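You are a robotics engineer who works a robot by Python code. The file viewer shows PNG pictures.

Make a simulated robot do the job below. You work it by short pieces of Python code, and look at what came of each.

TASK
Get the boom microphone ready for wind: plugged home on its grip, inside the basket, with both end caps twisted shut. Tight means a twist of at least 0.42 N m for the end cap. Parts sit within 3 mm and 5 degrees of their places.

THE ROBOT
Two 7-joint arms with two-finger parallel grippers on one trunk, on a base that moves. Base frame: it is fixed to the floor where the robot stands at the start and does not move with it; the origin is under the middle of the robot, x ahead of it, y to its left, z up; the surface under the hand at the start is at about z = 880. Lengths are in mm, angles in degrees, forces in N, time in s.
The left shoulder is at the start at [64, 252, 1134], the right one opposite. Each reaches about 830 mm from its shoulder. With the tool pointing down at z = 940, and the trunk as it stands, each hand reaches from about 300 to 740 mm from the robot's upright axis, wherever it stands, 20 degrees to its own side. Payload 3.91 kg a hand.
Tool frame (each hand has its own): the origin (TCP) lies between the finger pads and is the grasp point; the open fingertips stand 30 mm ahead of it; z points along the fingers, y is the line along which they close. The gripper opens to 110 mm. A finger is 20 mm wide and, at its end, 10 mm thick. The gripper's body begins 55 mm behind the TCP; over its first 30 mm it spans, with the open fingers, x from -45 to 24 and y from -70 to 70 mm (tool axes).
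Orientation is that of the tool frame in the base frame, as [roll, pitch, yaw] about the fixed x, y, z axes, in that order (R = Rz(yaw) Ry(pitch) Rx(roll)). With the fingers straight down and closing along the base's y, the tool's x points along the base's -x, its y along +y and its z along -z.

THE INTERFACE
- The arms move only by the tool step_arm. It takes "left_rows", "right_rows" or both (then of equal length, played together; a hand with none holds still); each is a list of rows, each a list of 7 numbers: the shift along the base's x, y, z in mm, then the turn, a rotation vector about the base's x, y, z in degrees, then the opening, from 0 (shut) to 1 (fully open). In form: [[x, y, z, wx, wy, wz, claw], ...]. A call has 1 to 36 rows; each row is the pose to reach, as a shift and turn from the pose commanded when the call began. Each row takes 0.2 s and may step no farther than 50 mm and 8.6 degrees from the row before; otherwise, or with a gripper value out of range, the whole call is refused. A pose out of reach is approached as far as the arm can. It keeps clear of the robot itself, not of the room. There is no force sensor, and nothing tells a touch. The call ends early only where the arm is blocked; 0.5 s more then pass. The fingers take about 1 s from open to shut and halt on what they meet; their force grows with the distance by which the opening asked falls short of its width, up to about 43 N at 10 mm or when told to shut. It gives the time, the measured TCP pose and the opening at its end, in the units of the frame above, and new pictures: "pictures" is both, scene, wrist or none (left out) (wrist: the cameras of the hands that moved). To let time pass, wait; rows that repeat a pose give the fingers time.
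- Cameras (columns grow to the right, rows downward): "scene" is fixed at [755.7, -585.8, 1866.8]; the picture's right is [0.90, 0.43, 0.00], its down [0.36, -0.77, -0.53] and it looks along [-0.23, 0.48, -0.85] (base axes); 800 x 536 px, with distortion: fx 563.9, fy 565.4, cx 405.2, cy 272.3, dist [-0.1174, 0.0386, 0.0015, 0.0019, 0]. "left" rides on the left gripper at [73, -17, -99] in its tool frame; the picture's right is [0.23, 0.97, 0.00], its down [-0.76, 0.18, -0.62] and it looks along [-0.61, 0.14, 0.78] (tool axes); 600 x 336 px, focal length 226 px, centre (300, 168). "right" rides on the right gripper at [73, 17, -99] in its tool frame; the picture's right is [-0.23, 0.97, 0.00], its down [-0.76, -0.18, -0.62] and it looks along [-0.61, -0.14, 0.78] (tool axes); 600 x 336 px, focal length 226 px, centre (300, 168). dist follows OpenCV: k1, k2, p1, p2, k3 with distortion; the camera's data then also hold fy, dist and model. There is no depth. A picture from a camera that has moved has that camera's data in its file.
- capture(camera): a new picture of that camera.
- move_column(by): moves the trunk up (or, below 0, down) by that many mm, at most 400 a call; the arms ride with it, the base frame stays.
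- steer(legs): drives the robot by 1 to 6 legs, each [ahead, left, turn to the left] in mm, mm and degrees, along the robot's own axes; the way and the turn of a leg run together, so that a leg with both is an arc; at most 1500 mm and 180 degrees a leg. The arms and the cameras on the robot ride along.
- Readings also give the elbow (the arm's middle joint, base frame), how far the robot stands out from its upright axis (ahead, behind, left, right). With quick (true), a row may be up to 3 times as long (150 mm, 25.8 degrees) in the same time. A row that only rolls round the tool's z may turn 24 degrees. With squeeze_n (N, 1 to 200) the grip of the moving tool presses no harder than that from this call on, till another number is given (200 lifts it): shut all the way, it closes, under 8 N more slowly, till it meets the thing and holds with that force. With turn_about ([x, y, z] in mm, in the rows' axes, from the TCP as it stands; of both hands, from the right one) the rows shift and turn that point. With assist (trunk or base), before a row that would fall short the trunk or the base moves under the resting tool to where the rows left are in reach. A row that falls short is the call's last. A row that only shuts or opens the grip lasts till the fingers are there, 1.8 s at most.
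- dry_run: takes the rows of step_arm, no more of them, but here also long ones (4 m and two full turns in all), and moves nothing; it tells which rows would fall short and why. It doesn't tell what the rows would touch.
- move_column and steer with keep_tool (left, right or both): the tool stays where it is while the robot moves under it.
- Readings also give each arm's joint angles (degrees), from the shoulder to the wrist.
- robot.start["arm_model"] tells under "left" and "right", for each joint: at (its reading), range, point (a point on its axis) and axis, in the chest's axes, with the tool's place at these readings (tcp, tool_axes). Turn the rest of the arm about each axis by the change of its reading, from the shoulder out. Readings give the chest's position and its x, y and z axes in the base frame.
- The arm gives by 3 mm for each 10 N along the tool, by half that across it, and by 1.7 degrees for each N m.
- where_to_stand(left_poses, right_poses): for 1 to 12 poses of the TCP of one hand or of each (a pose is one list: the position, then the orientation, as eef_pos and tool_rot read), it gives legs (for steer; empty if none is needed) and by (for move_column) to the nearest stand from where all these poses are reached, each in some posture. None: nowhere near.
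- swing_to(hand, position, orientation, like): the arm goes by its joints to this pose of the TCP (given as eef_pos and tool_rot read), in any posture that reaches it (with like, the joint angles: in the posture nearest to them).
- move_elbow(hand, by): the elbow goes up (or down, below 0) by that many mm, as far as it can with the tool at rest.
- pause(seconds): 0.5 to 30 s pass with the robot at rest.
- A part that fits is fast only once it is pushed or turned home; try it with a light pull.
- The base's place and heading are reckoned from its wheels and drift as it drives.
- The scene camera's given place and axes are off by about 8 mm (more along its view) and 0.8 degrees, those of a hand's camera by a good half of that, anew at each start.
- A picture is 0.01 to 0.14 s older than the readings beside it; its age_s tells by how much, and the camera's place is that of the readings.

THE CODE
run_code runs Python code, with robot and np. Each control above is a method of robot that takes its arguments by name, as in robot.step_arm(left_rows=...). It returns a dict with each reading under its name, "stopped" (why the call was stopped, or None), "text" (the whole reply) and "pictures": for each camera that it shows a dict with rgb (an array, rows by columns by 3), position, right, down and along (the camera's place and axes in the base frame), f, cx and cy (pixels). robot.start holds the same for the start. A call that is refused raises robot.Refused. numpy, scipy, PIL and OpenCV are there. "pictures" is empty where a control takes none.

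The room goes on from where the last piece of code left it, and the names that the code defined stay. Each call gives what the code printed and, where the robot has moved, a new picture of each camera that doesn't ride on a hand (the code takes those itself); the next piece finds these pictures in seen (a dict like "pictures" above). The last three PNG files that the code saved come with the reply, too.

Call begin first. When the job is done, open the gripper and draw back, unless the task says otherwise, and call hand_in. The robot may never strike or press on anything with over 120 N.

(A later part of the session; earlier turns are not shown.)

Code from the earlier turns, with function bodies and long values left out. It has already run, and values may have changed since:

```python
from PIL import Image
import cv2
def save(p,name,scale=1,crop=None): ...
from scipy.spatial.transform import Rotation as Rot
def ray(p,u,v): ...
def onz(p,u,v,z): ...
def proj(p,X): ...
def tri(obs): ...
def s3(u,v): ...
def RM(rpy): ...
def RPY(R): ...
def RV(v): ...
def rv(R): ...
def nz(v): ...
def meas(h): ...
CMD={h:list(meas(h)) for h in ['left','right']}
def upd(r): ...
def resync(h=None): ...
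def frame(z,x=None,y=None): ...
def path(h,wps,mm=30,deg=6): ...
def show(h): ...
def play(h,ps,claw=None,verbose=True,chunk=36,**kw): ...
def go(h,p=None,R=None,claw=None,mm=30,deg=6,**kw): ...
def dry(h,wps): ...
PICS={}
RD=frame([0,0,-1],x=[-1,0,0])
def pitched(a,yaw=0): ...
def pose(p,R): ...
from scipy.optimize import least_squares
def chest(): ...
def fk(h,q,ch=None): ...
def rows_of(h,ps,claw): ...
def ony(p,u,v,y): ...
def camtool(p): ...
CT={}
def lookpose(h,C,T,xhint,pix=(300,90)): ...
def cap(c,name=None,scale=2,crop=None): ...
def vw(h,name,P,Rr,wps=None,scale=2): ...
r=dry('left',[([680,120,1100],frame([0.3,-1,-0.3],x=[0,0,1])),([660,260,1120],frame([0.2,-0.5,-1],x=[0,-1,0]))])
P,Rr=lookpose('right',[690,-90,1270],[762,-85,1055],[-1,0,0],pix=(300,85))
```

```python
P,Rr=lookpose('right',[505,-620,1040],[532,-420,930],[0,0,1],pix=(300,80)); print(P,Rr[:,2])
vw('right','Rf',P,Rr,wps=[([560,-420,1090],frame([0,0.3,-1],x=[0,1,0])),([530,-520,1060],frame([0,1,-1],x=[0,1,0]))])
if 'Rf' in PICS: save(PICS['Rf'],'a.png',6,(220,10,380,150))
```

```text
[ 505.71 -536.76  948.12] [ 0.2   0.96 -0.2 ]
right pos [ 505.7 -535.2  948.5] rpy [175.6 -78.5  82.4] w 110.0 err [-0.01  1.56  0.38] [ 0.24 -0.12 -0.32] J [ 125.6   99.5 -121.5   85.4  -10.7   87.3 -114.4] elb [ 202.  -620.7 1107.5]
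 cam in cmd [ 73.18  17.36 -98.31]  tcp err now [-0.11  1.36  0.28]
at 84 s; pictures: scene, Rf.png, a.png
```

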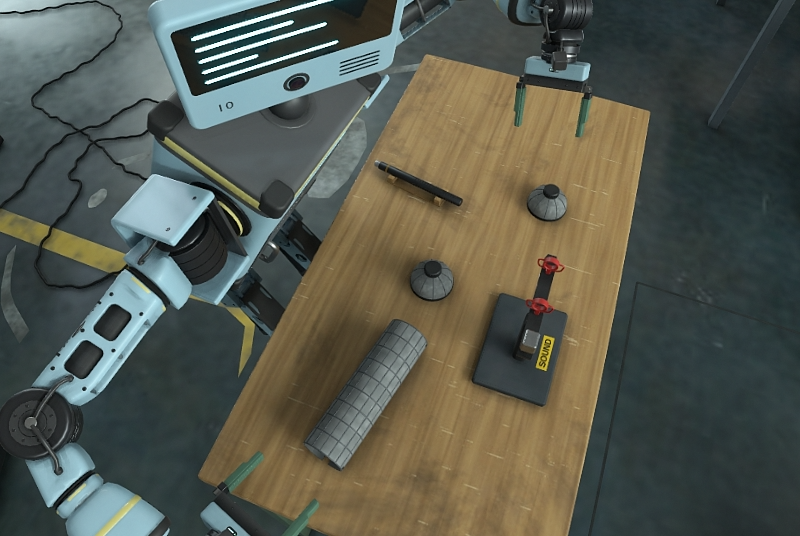

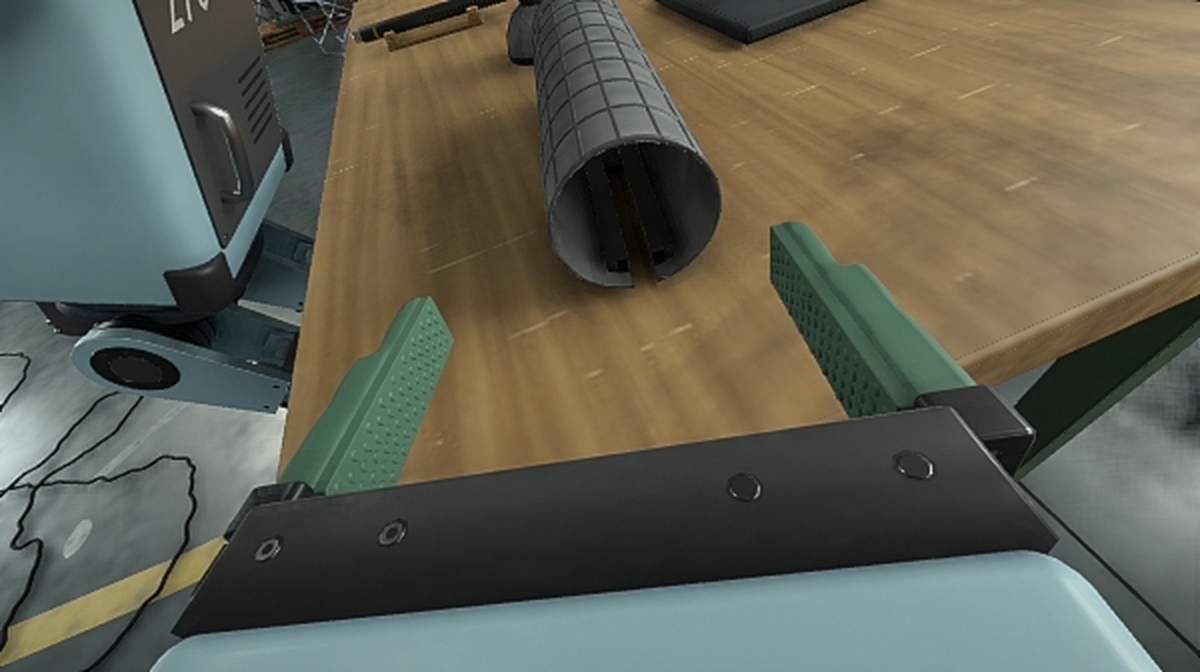

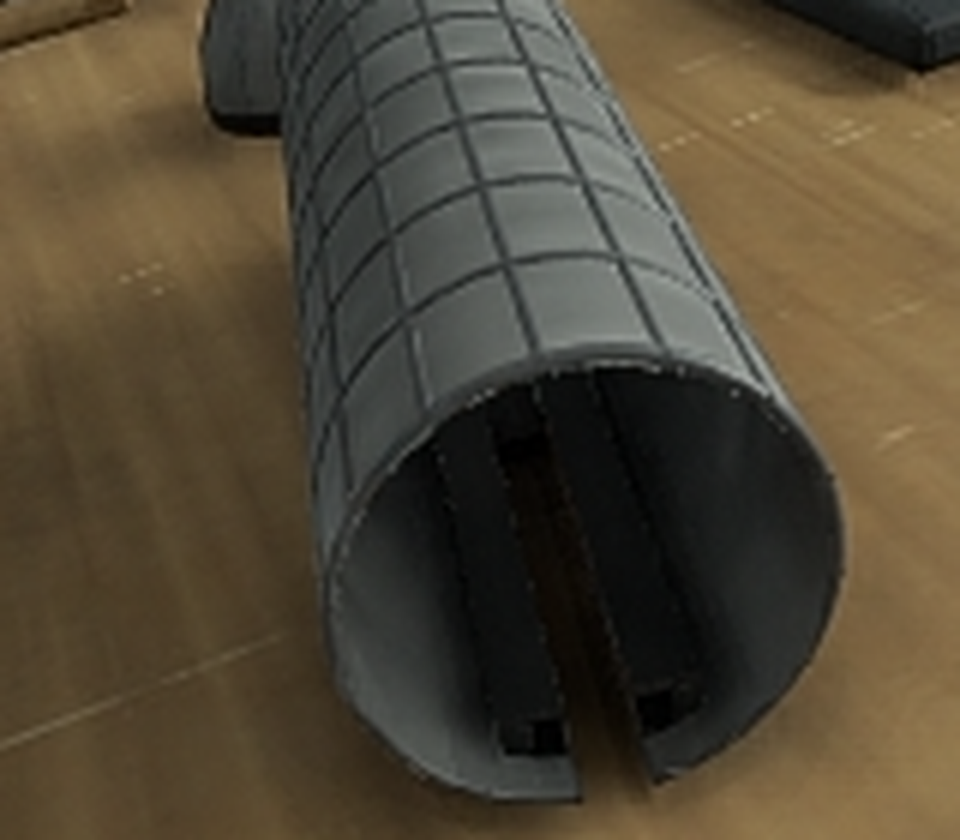

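```python
def bright(p,name,scale,crop,g=0.5):
    a=(255*(p['rgb']/255.)**g).astype(np.uint8); save(a,name,scale,crop)
P,Rr=lookpose('right',[508,-618,955],[532,-420,915],[0,0,-1],pix=(300,90)); print(P,Rr[:,2])
z0=CMD['right'][1][:,2]
vw('right','Rg',P,Rr,wps=[([505,-540,1040],None),([505,-540,1040],frame([0.1,0.85,-0.5],x=[1,0,0])),([505,-530,1020],Rr)])
if 'Rg' in PICS: bright(PICS['Rg'],'a.png',6,(220,10,380,180))
```

```text
[ 532.19 -497.07  967.75] [ 0.02  0.86 -0.5 ]
right pos [ 533.7 -496.2  967.3] rpy [175.8  59.6 -96.5] w 110.0 err [ 1.51  0.87 -0.45] [-0.07 -0.16  0.12] J [ 94.7  95.3 -79.6  93.8 -28.4  83.6  81.4] elb [ 230.7 -623.4 1134.2]
 cam in cmd [ 73.07  14.82 -98.72]  tcp err now [ 1.61  0.47 -0.25]
at 92 s; pictures: scene, Rg.png, a.png
```

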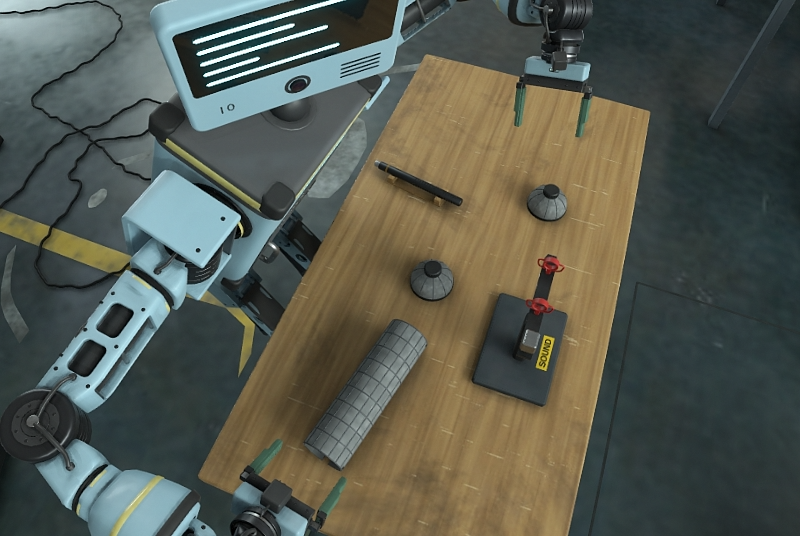

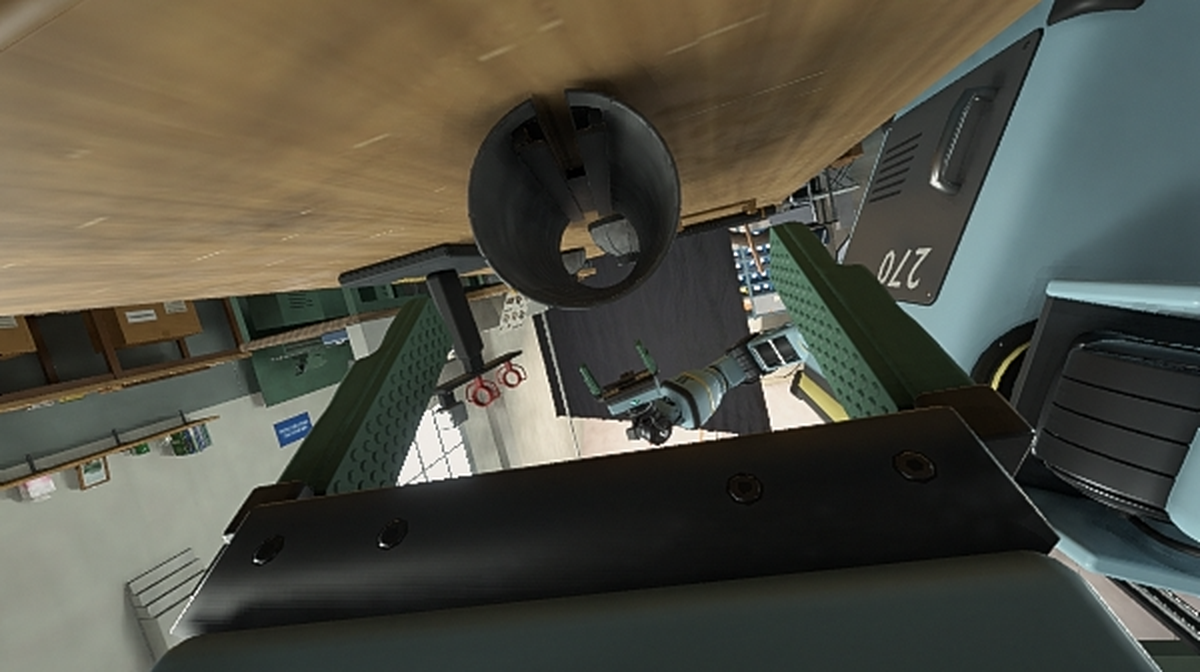

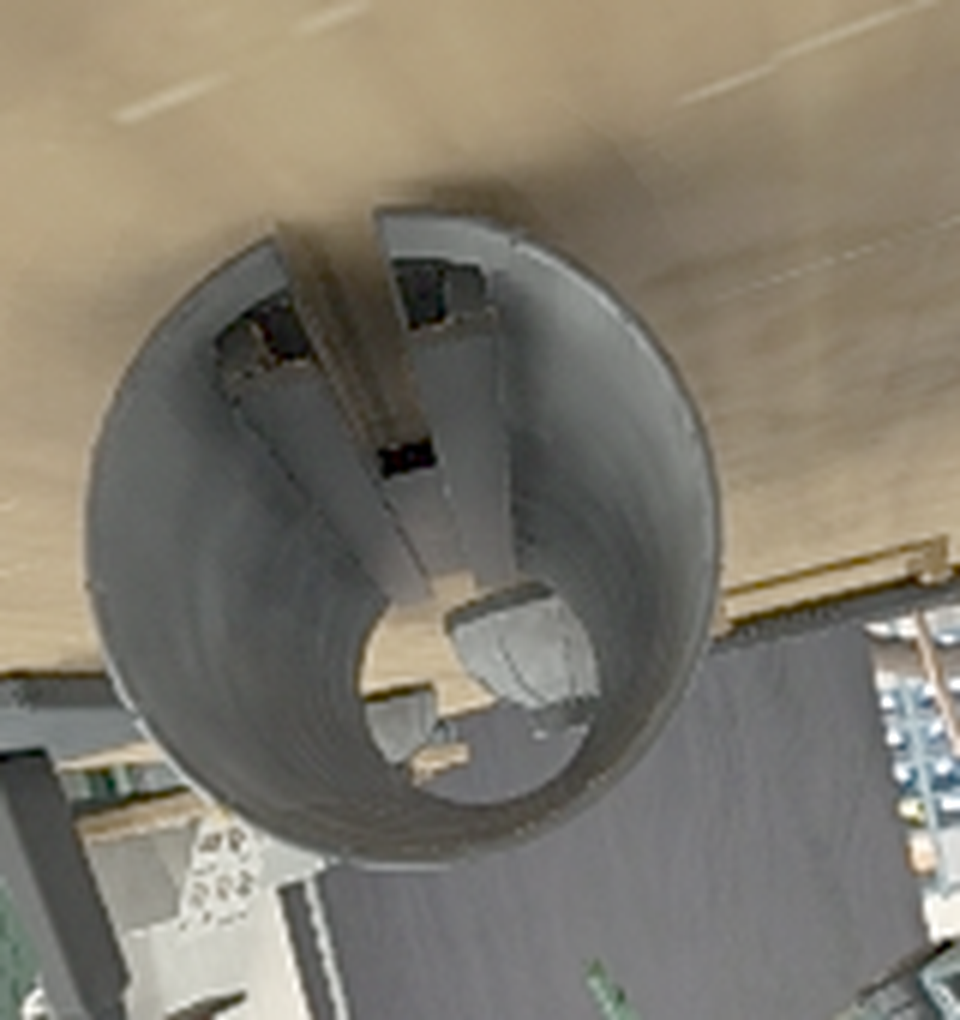

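```python
def nominal(h):
    s=-1 if h=='left' else 1
    t=np.array([73.,17*s,-99]); return t,CT[h][1]
def basepose(p):
    # best TCP estimate from reading, camera data and command
    h=p['cam']; t,Rc=nominal(h)
    C=np.stack([p['right'],p['down'],p['along']],1); u,_,vt=np.linalg.svd(C); C=u@vt
    R2=C@Rc.T; R1=p['tcp'][1]
    Rs=[R1,R2]; Ps=[p['tcp'][0],np.array(p['position'])-R2@t]
    return np.mean(Ps,0),Rot.from_matrix(Rs).mean().as_matrix()
CAL={'left':np.zeros(6),'right':np.zeros(6),'scene':np.zeros(6)}
def camof(p,cal=None,d=np.zeros(6),tcp=None):
    h=p.get('cam','scene'); cal=CAL[h] if cal is None else cal
    q={k:p[k] for k in p if k in('f','fy','cx','cy','dist','rgb')}
    if h=='scene':
        C=np.stack([p['right'],p['down'],p['along']],1); u,_,vt=np.linalg.svd(C); C=RV(cal[3:])@u@vt; pos=np.array(p['position'])+cal[:3]
    else:
        if tcp is None:
            if 'bp' not in p: p['bp']=basepose(p)
            tcp=p['bp']
        P,R=tcp; P=P+d[:3]; R=RV(d[3:])@R
        t,Rc=nominal(h); pos=P+R@(t+cal[:3]); C=R@RV(cal[3:])@Rc
    q.update(position=pos,right=C[:,0],down=C[:,1],along=C[:,2]); return q
X0,Y0,NX,NY=250,-560,720,1250
def ortho(q,z):
    xs,ys=np.meshgrid(X0+np.arange(NX),Y0+np.arange(NY),indexing='ij')
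    X=np.stack([xs.ravel(),ys.ravel(),np.full(xs.size,z)],1)
    uv=proj(q,X); dep=(X-q['position'])@q['along']
    D=X-q['position']; dist=np.linalg.norm(D,axis=1); graz=-D[:,2]/dist
    ok=(dep>20)&(graz>0.4)&(dep/q['f']<2.6)
    if 'dist' in q: ok&=(dep/dist>0.7)
    uv[~ok]=-100
    m=uv.reshape(NX,NY,2).astype(np.float32)
    im=cv2.remap(q['rgb'],m[...,0],m[...,1],cv2.INTER_CUBIC,borderValue=0)
    hsv=cv2.cvtColor(im,cv2.COLOR_RGB2HSV)
    mask=((hsv[...,0]>10)&(hsv[...,0]<27)&(hsv[...,1]>55)&(hsv[...,2]>60)).astype(np.uint8)
    mask=cv2.morphologyEx(mask,cv2.MORPH_CLOSE,np.ones((3,3)))
    g=np.log(im.astype(np.float32).mean(2)+5); g=cv2.GaussianBlur(g,(0,0),1.0)-cv2.GaussianBlur(g,(0,0),6)
    return im,g,cv2.erode(mask,np.ones((45,45)))
PICS['S1']=cap('scene')
names=['La','Lb','Lc','Ld','Le','Lf','Lg','Lh','Lj','Rb','Rc','Rd','Re','Rf','S1']
ZT=895.
O={n:ortho(camof(PICS[n]),ZT) for n in names}
a=np.concatenate([np.concatenate([O[n][0][:, :] for n in r],1) for r in (['La','Lb'],['Lg','Lf'],['Rc','S1'])],0)
save(a,'a.png',0.6)
```

```text
at 92 s; pictures: a.png
```

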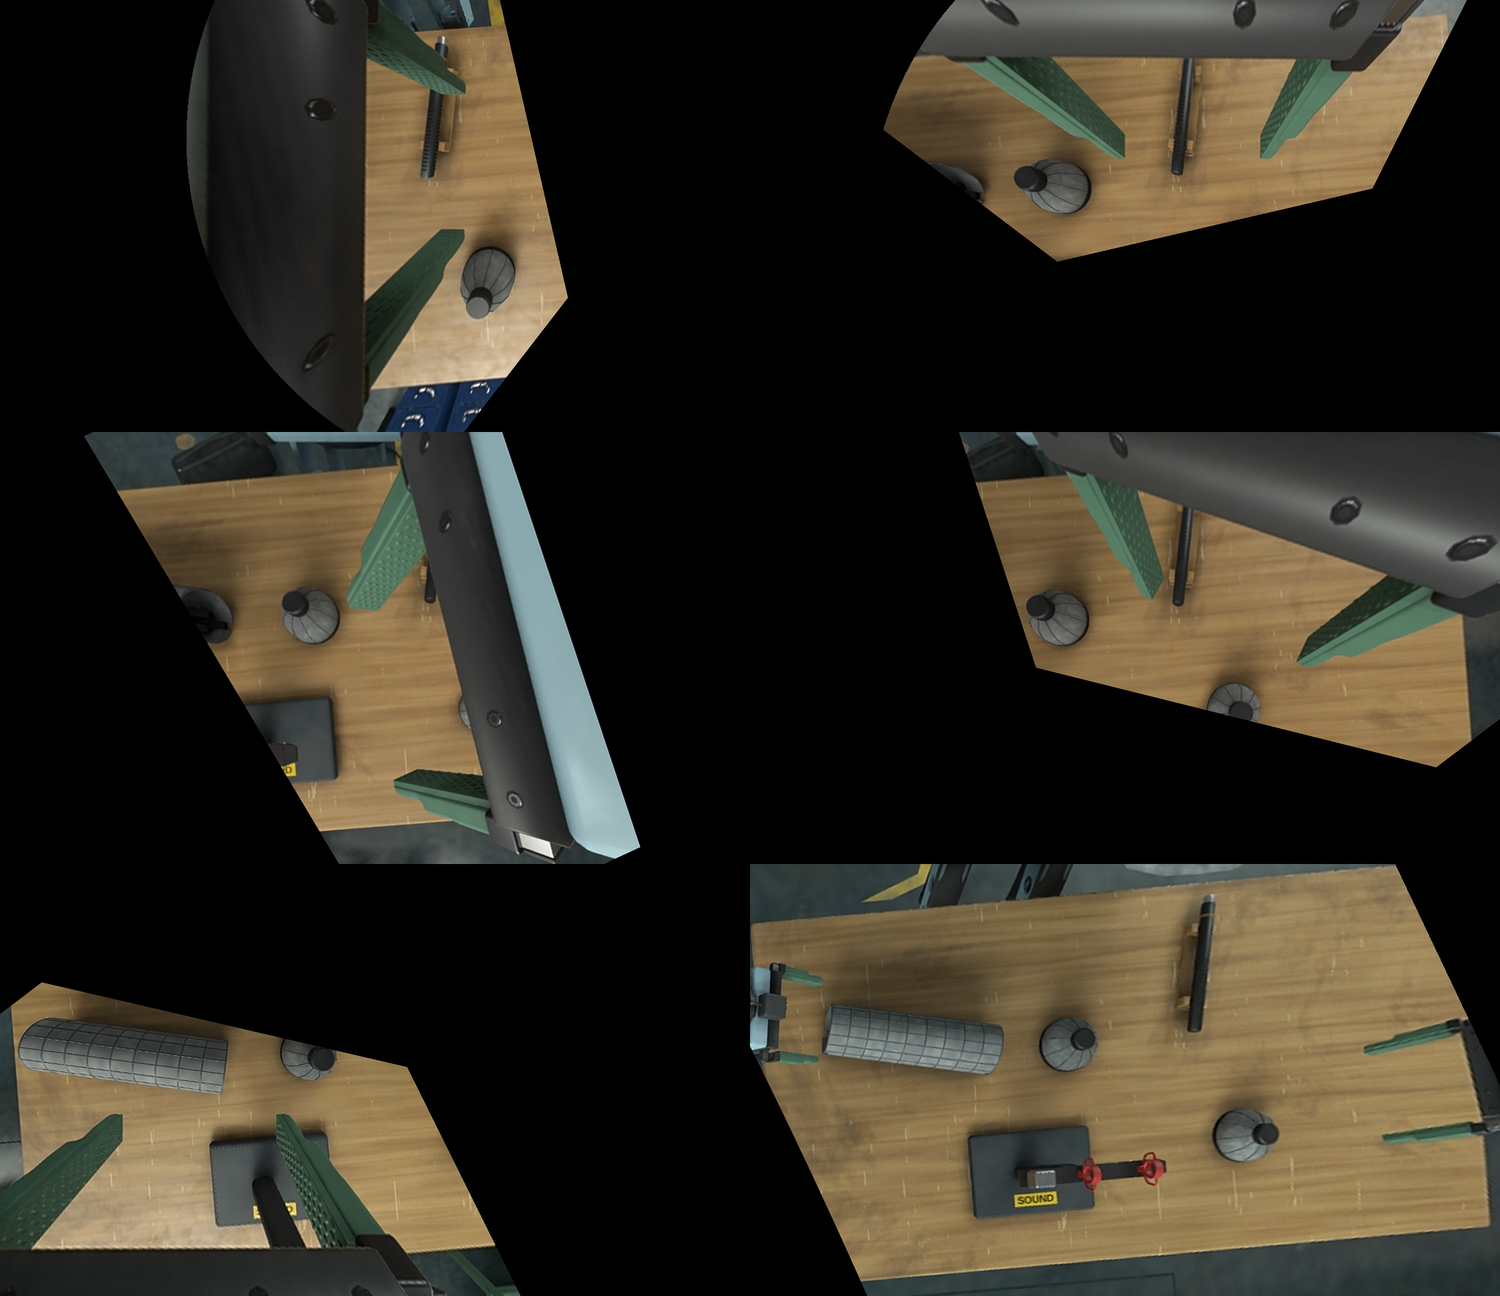

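```python
import itertools,time
def matches(O,cams,z,S=22,hw=18,thr=0.72):
    M=[]
    kp={}
    for n in O:
        im,g,m=O[n]
        c=cv2.goodFeaturesToTrack(g,150,0.02,18,mask=m,blockSize=9)
        kp[n]=[] if c is None else c[:,0].astype(int)
    for a,b in itertools.combinations(O,2):
        for (j,i) in kp[a]:
            if not O[b][2][i,j]: continue
            if i-hw-S<0 or j-hw-S<0 or i+hw+S>=NX or j+hw+S>=NY: continue
            T=O[a][1][i-hw:i+hw+1,j-hw:j+hw+1]; W=O[b][1][i-hw-S:i+hw+S+1,j-hw-S:j+hw+S+1]
            r=cv2.matchTemplate(W,T,cv2.TM_CCOEFF_NORMED); k=np.unravel_index(r.argmax(),r.shape)
            if r[k]<thr or min(k)==0 or max(k)==2*S: continue
            rr=r.copy(); rr[max(0,k[0]-4):k[0]+5,max(0,k[1]-4):k[1]+5]=0
            if rr.max()>r[k]-0.08: continue
            sub=lambda l,c,h:0.5*(l-h)/(l-2*c+h)
            di=k[0]-S+sub(r[k[0]-1,k[1]],r[k],r[k[0]+1,k[1]]); dj=k[1]-S+sub(r[k[0],k[1]-1],r[k],r[k[0],k[1]+1])
            M.append((a,b,proj(cams[a],[X0+i,Y0+j,z])[0],proj(cams[b],[X0+i+di,Y0+j+dj,z])[0]))
    return M
def normpts(p,uv):
    uv=np.array(uv,float)
    if 'dist' in p:
        K=np.array([[p['f'],0,p['cx']],[0,p['fy'],p['cy']],[0,0,1]])
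        xy=cv2.undistortPoints(uv[:,None],K,np.array(p['dist'],float))[:,0]
    else: xy=(uv-[p['cx'],p['cy']])/p['f']
    return np.c_[xy,np.ones(len(xy))]
def onzv(q,n,z):
    d=n@np.stack([q['right'],q['down'],q['along']]); return q['position']+d*((z-q['position'][2])/d[:,2:3])
def solve(M,names,z0):
    G={}
    for a,b,u,v in M: G.setdefault((a,b),[]).append((u,v))
    G={k:(normpts(PICS[k[0]],[x[0] for x in v]),normpts(PICS[k[1]],[x[1] for x in v])) for k,v in G.items()}
    hn=[n for n in names if 'cam' in PICS[n]]
    def un(x):
        cal=dict(left=x[0:6],right=x[6:12],scene=x[12:18]); ds={n:x[19+6*i:25+6*i] for i,n in enumerate(hn)}
        return cal,x[18],ds,{n:camof(PICS[n],cal[PICS[n].get('cam','scene')],ds.get(n,np.zeros(6))) for n in names}
    sig=np.r_[[3]*3,[.5]*3,[3]*3,[.5]*3,[15]*3,[1]*3,1e3,np.tile([.7,.7,.7,.1,.1,.1],len(hn))]
    x0=np.zeros(len(sig)); x0[18]=z0
    def f(x,raw=False):
        cal,z,ds,cs=un(x)
        r=np.concatenate([(onzv(cs[a],na,z)-onzv(cs[b],nb,z))[:,:2].ravel() for (a,b),(na,nb) in G.items()])
        if raw: return r
        r=r/0.8; r=np.sign(r)*np.sqrt(np.log1p(r*r))
        return np.r_[r,(x-x0)/sig]
    xi=x0.copy(); xi[:18]=np.r_[CAL['left'],CAL['right'],CAL['scene']]
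    s=least_squares(f,xi,x_scale=np.minimum(sig,3),max_nfev=40)
    cov=np.linalg.inv(s.jac.T@s.jac); print('sd',np.sqrt(np.diag(cov))[:19])
    r=f(s.x,True); print('n',len(r)//2,'med',np.median(abs(r)),'p90',np.percentile(abs(r),90))
    return un(s.x)
t=time.time()
cams={n:camof(PICS[n]) for n in names}
M=matches(O,cams,ZT); 
from collections import Counter
print(Counter([m[0] for m in M]+[m[1] for m in M]))
cal,z,ds,cams=solve(M,names,ZT); print(cal,z); CAL.update(cal); ZT=z
O={n:ortho(cams[n],ZT) for n in names}
M=matches(O,cams,ZT,S=7,thr=0.68); print(Counter([m[0] for m in M]+[m[1] for m in M]))
cal,z,ds,cams=solve(M,names,ZT); print(cal,z); CAL.update(cal); ZT=z
for n in ds: print(n,ds[n])
print(time.time()-t)
```

```text
Counter({'S1': 615, 'Lf': 202, 'Rc': 186, 'Lc': 185, 'Ld': 177, 'Lb': 174, 'Rd': 162, 'La': 156, 'Lg': 156, 'Re': 142, 'Rb': 137, 'Lj': 116, 'Lh': 62, 'Le': 40})
sd [0.34 0.32 0.48 0.04 0.04 0.05 0.43 0.42 0.62 0.05 0.06 0.07 0.9  0.87 1.22 0.03 0.04 0.05 0.53]
n 1255 med 0.12485379417415743 p90 0.4313002963101552
{'left': array([-4.72, -1.83,  2.28,  0.12,  0.32, -0.19]), 'right': array([ 5.17,  2.02,  0.71, -0.19,  0.29, -0.17]), 'scene': array([ -1.75, -10.73,   0.79,  -0.22,  -0.58,  -0.12])} 879.2110875265314
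Counter({'S1': 857, 'Rc': 273, 'Lf': 261, 'Rd': 248, 'Lg': 246, 'Lb': 233, 'Lc': 232, 'Ld': 232, 'Re': 226, 'La': 223, 'Rb': 213, 'Lj': 171, 'Rf': 132, 'Lh': 88, 'Le': 81})
sd [0.32 0.3  0.43 0.04 0.04 0.05 0.37 0.38 0.55 0.05 0.05 0.06 0.76 0.71 1.06 0.03 0.03 0.04 0.38]
n 1858 med 0.09331623775617004 p90 0.31376230922526815
{'left': array([-4.62, -1.86,  2.02,  0.12,  0.31, -0.2 ]), 'right': array([ 4.98,  2.02,  0.32, -0.19,  0.3 , -0.17]), 'scene': array([ -1.45, -10.63,   0.64,  -0.2 ,  -0.57,  -0.09])} 879.6393681051768
La [ 0.43 -0.19 -0.2  -0.05 -0.1   0.09]
Lb [ 0.4   0.55  0.26  0.05 -0.02 -0.02]
Lc [ 0.11  0.16 -0.23  0.02  0.    0.02]
Ld [ 0.44 -0.53  1.22  0.04 -0.06  0.06]
Le [-0.56 -0.54 -0.25 -0.02  0.03 -0.05]
Lf [-0.07 -0.34  0.08  0.06  0.03 -0.  ]
Lg [ 0.47  0.84  0.13 -0.05 -0.07  0.02]
Lh [-0.05 -0.5   0.07 -0.05 -0.04 -0.04]
Lj [ 0.32 -0.94 -0.45 -0.01 -0.06  0.05]
Rb [-0.28  0.93 -0.15  0.1   0.01  0.07]
Rc [-0.18  0.   -0.13 -0.05 -0.05  0.03]
Rd [-0.27  0.68 -0.12 -0.03  0.06 -0.  ]
Re [-0.31  0.13  0.26 -0.02 -0.08 -0.04]
Rf [-0.45 -0.23 -0.51  0.    0.05 -0.01]
23.961391925811768
at 92 s; pictures: none, as the robot has not moved
```

```python
CAMS=dict(cams)
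def C(n):
    if n not in CAMS: CAMS[n]=camof(PICS[n])
    return CAMS[n]
from PIL import ImageDraw
def zoom(n,center,half,scale,g=0.7,curves=(),pts=(),grid=True):
    q=C(n) if isinstance(n,str) else n
    c=proj(q,center)[0] if len(center)==3 else np.array(center)
    hx,hy=(half,half) if np.isscalar(half) else half
    x0,y0=int(c[0]-hx),int(c[1]-hy)
    a=(255*(q['rgb']/255.)**g).astype(np.uint8)
    im=Image.fromarray(a).crop((x0,y0,x0+2*hx,y0+2*hy)).resize((2*hx*scale,2*hy*scale),Image.BICUBIC)
    d=ImageDraw.Draw(im); T=lambda uv:(uv-[x0,y0]+0.5)*scale
    for k,cv in enumerate(curves):
        col=(0,255,0)
        if isinstance(cv,tuple): cv,col=cv
        d.line([tuple(x) for x in T(proj(q,cv))],fill=col,width=1)
    for P in pts:
        u,v=T(proj(q,P))[0]; d.line([(u-4,v),(u+4,v)],fill=(0,255,255)); d.line([(u,v-4),(u,v+4)],fill=(0,255,255))
    if grid:
        for x in range((x0//10+1)*10,x0+2*hx,10): u=(x-x0+.5)*scale; d.line([(u,0),(u,6)],fill=(255,255,0)); d.text((u-8,7),str(x),fill=(255,255,0))
        for y in range((y0//10+1)*10,y0+2*hy,10): v=(y-y0+.5)*scale; d.line([(0,v),(6,v)],fill=(255,255,0)); d.text((8,v-5),str(y),fill=(255,255,0))
    d.text((im.width-40,im.height-14),n if isinstance(n,str) else '',fill=(255,255,255))
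    return im
def sheet(ims,cols,name='a.png'):
    w=max(i.width for i in ims);h=max(i.height for i in ims); rows=-(-len(ims)//cols)
    S=Image.new('RGB',(w*cols,h*rows))
    for k,i in enumerate(ims): S.paste(i,((k%cols)*w,(k//cols)*h))
    S.save(name)
def T(obs): return tri([(C(n),u,v) for n,u,v in obs])
rf=T([('Lh',284,130),('Li',290,68),('Lj',263,82),('Ra',384,73),('Rb',367,76)]); print(rf)
rr=T([('Lh',296.5,93.5),('Li',295.5,50),('Lj',324,67),('Ra',275,100),('Rb',283,107)]); print(rr)
so=T([('Lh',302,77),('Lj',350,62),('Ra',210,121)]); print(so)
sheet([zoom(n,rf[0],35,8) for n in ['Lh','Li','Lj','Ra','Rb']],3)
```

```text
(array([ 764.74,  -18.04, 1056.25]), array([1.37, 1.  , 0.24, 1.9 , 0.85]))
(array([ 771.86, -102.67, 1055.83]), array([0.84, 0.66, 1.39, 2.05, 1.51]))
(array([ 776.07, -156.6 , 1056.25]), array([0.61, 1.33, 0.94]))
at 92 s; pictures: a.png
```

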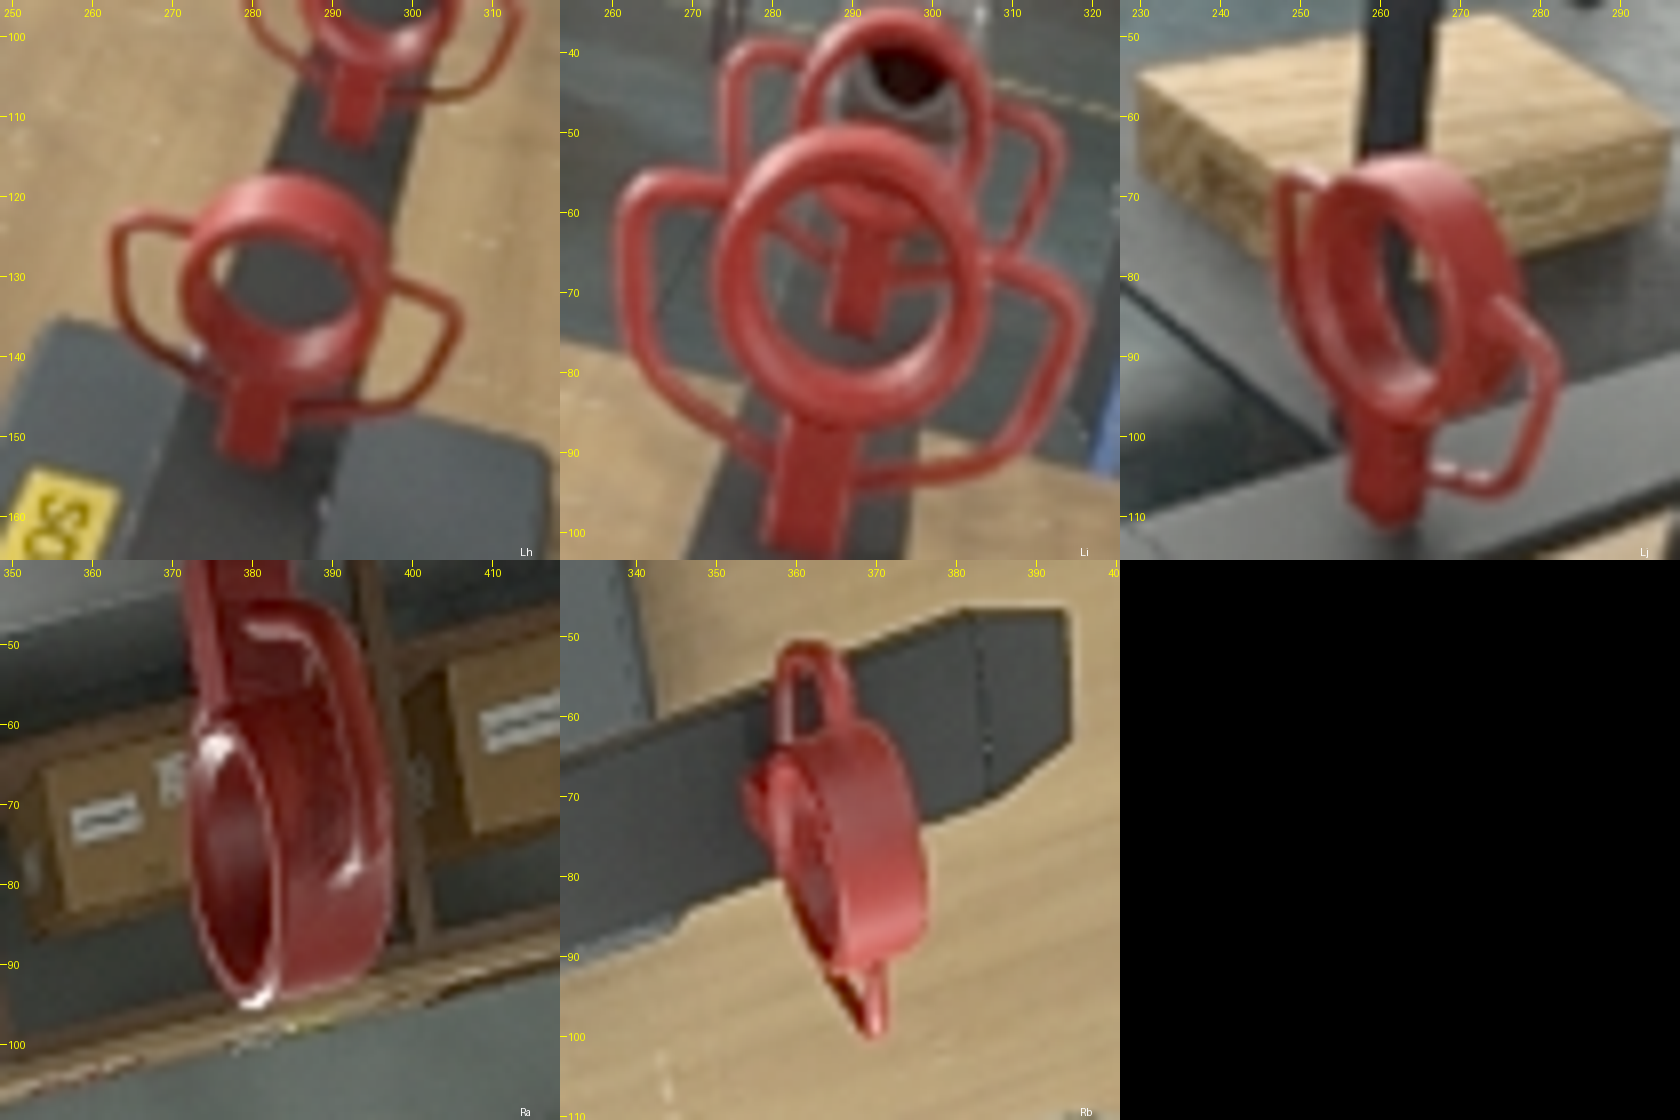

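```python
G=dict(o=np.array([764.7,-18,1056.]),yaw=4.75)
def GR(): return RV([0,0,G['yaw']])
def g2w(x): return G['o']+np.array(x,float)@GR().T
def w2g(x): return (np.array(x,float)-G['o'])@GR()
def circ(y,r,cx=0,cz=0,n=48):
    t=np.linspace(0,2*np.pi,n+1); return np.c_[cx+r*np.cos(t),np.full(n+1,y),cz+r*np.sin(t)]
def gripmodel():
    cs=[circ(5,14),circ(-5,14),circ(5,12.5),circ(-5,10.5),circ(-80,14),circ(-90,14),circ(-90,10.5),circ(-139,8)]
    zt=-30;zb=-36;w=15
    for z in(zt,zb): cs.append(np.array([[-w,-170,z],[-w,27,z],[-9,39,z],[9,39,z],[w,27,z],[w,-170,z],[-w,-170,z]]))
    return [g2w(c) for c in cs]
sheet([zoom(n,g2w([0,-62,-15]),h,s,curves=gripmodel()) for n,h,s in [('Ra',(160,70),5),('Rb',(115,60),7)]],1,'a.png')
sheet([zoom(n,g2w(c),h,s,curves=gripmodel()) for n,c,h,s in [('Lh',[0,-30,-15],(40,70),7),('Li',[0,0,-10],(40,60),8),('Lj',[0,-40,-15],(85,50),7)]],2,'b.png')
```

```text
at 92 s; pictures: a.png
```

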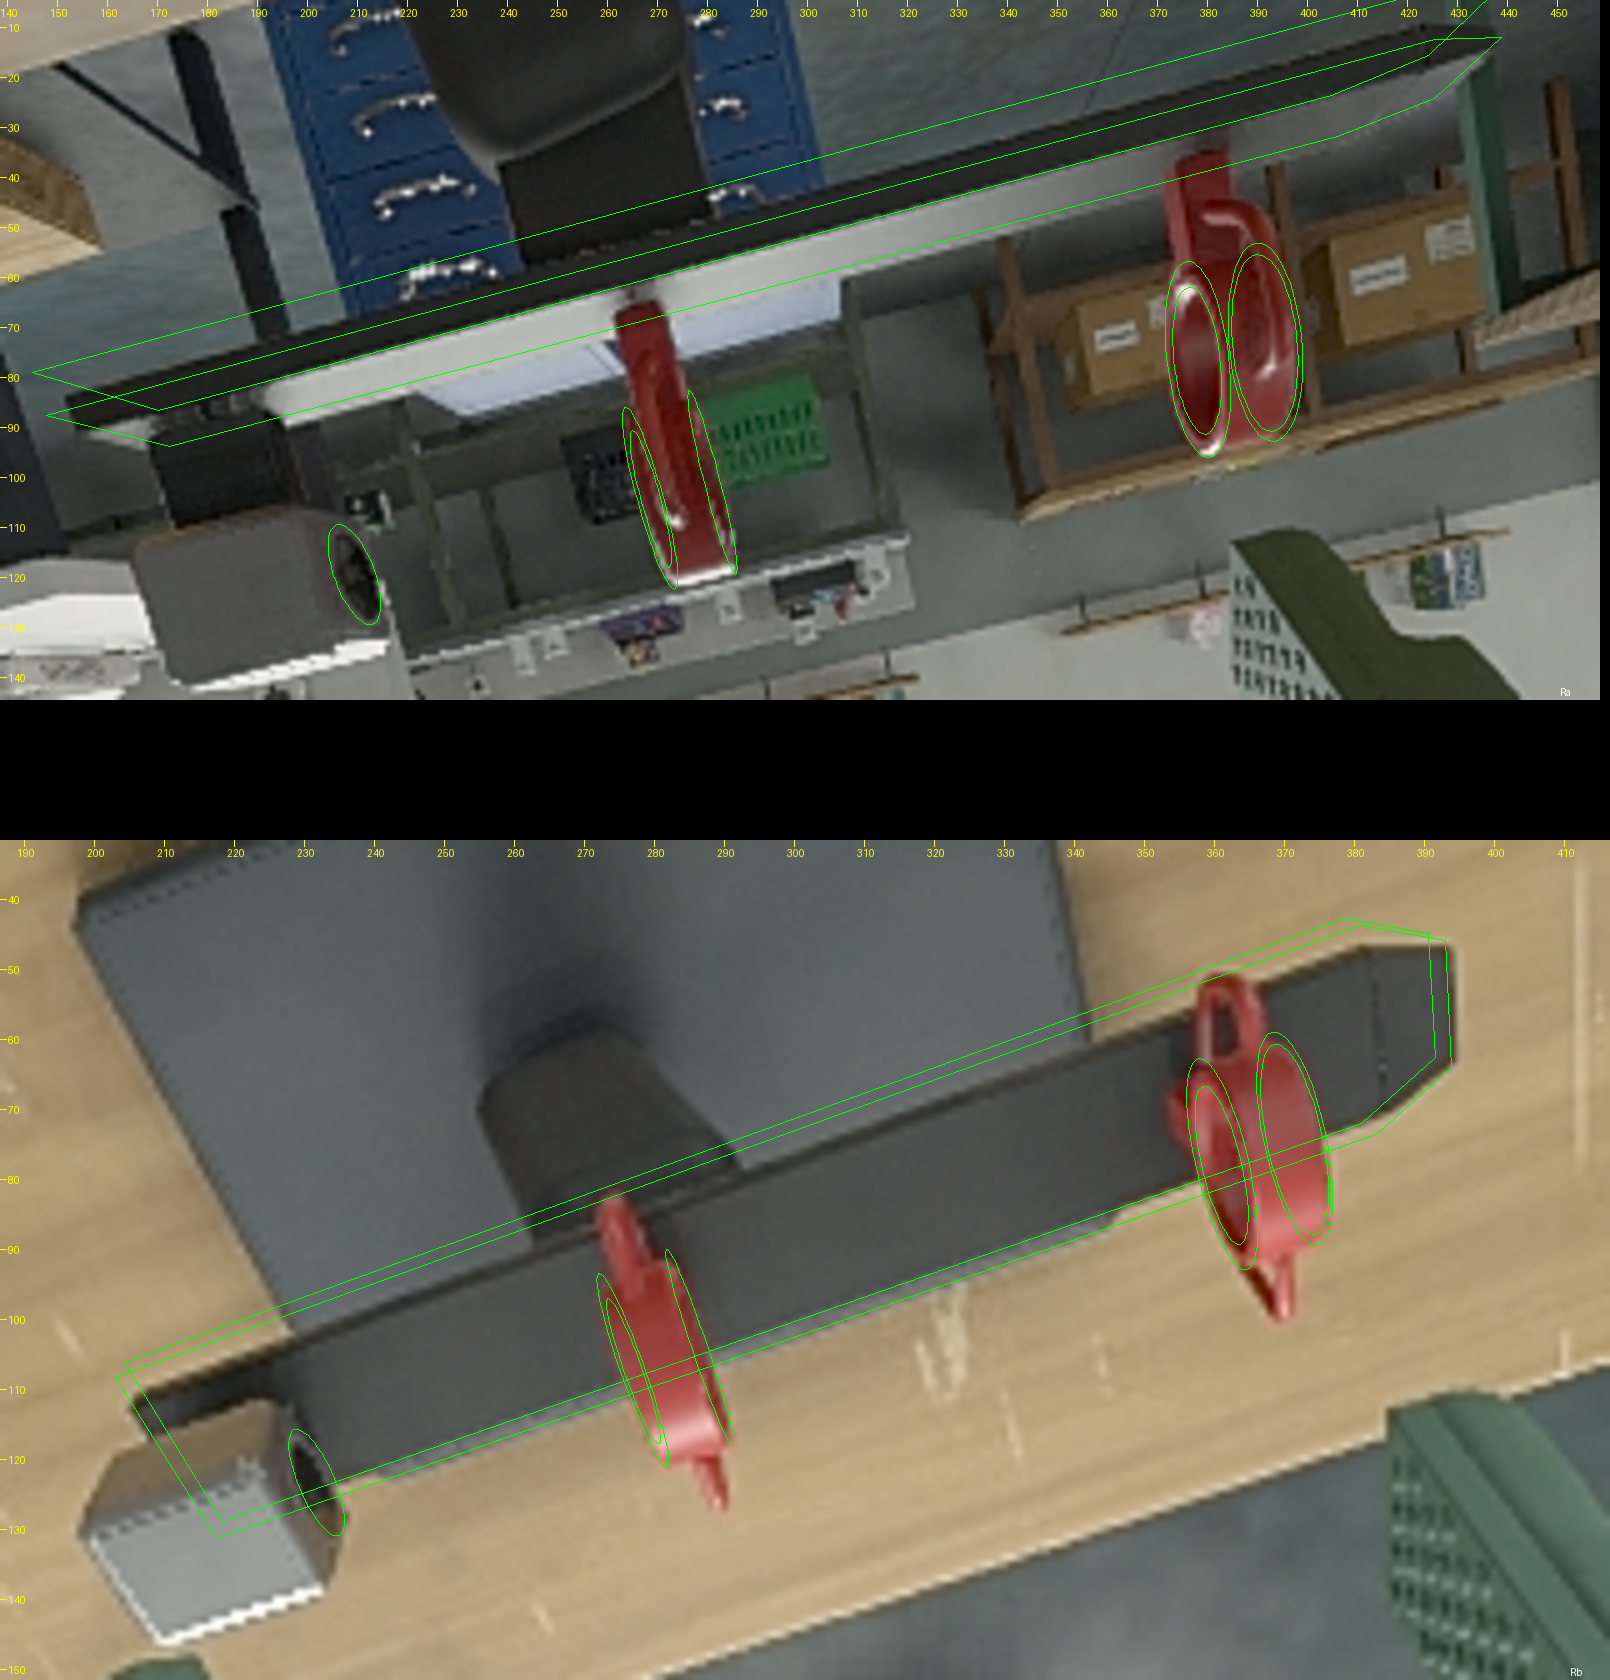

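```python
def gripmodel():
    cs=[circ(5,13.5),circ(-5,13.5),circ(-5,10.5),circ(-80,13.5),circ(-90,13.5),circ(-90,10.5),circ(-139,8)]
    zt=-28.7;zb=-32.7;w=12
    for z in(zt,zb): cs.append(np.array([[-w,-168,z],[-w,27,z],[-8,39,z],[8,39,z],[w,27,z],[w,-168,z],[-w,-168,z]]))
    return [g2w(c) for c in cs]
sheet([zoom(n,g2w([0,-62,-15]),h,s,curves=gripmodel()) for n,h,s in [('Ra',(160,70),5),('Rb',(115,60),7)]],1,'a1.png')
sheet([zoom(n,g2w(c),h,s,curves=gripmodel()) for n,c,h,s in [('Lh',[0,-30,-15],(55,65),7),('Li',[0,0,-10],(55,55),8),('Lj',[0,-40,-15],(80,50),6)]],2,'b1.png')
tip=T([('La',315,162),('Lb',336,105),('Lc',292,98),('Ld',277,98),('Le',213,140),('Lf',362,139),('Re',17,160)]); print(tip)
plug=T([('La',134,112),('Re',108,243),('S1',376,163.5)]); print(plug)
sheet([zoom(n,[430,170,905],h,s) for n,h,s in [('La',(130,60),5),('Re',(70,70),5),('Le',(130,60),5)]],1,'c1.png')
```

```text
(array([538.44, 156.78, 904.17]), array([1.41, 0.73, 0.12, 0.5 , 1.22, 0.71, 1.95]))
(array([319.72, 178.23, 904.61]), array([1.1 , 3.37, 3.31]))
at 92 s; pictures: a1.png, b1.png
```

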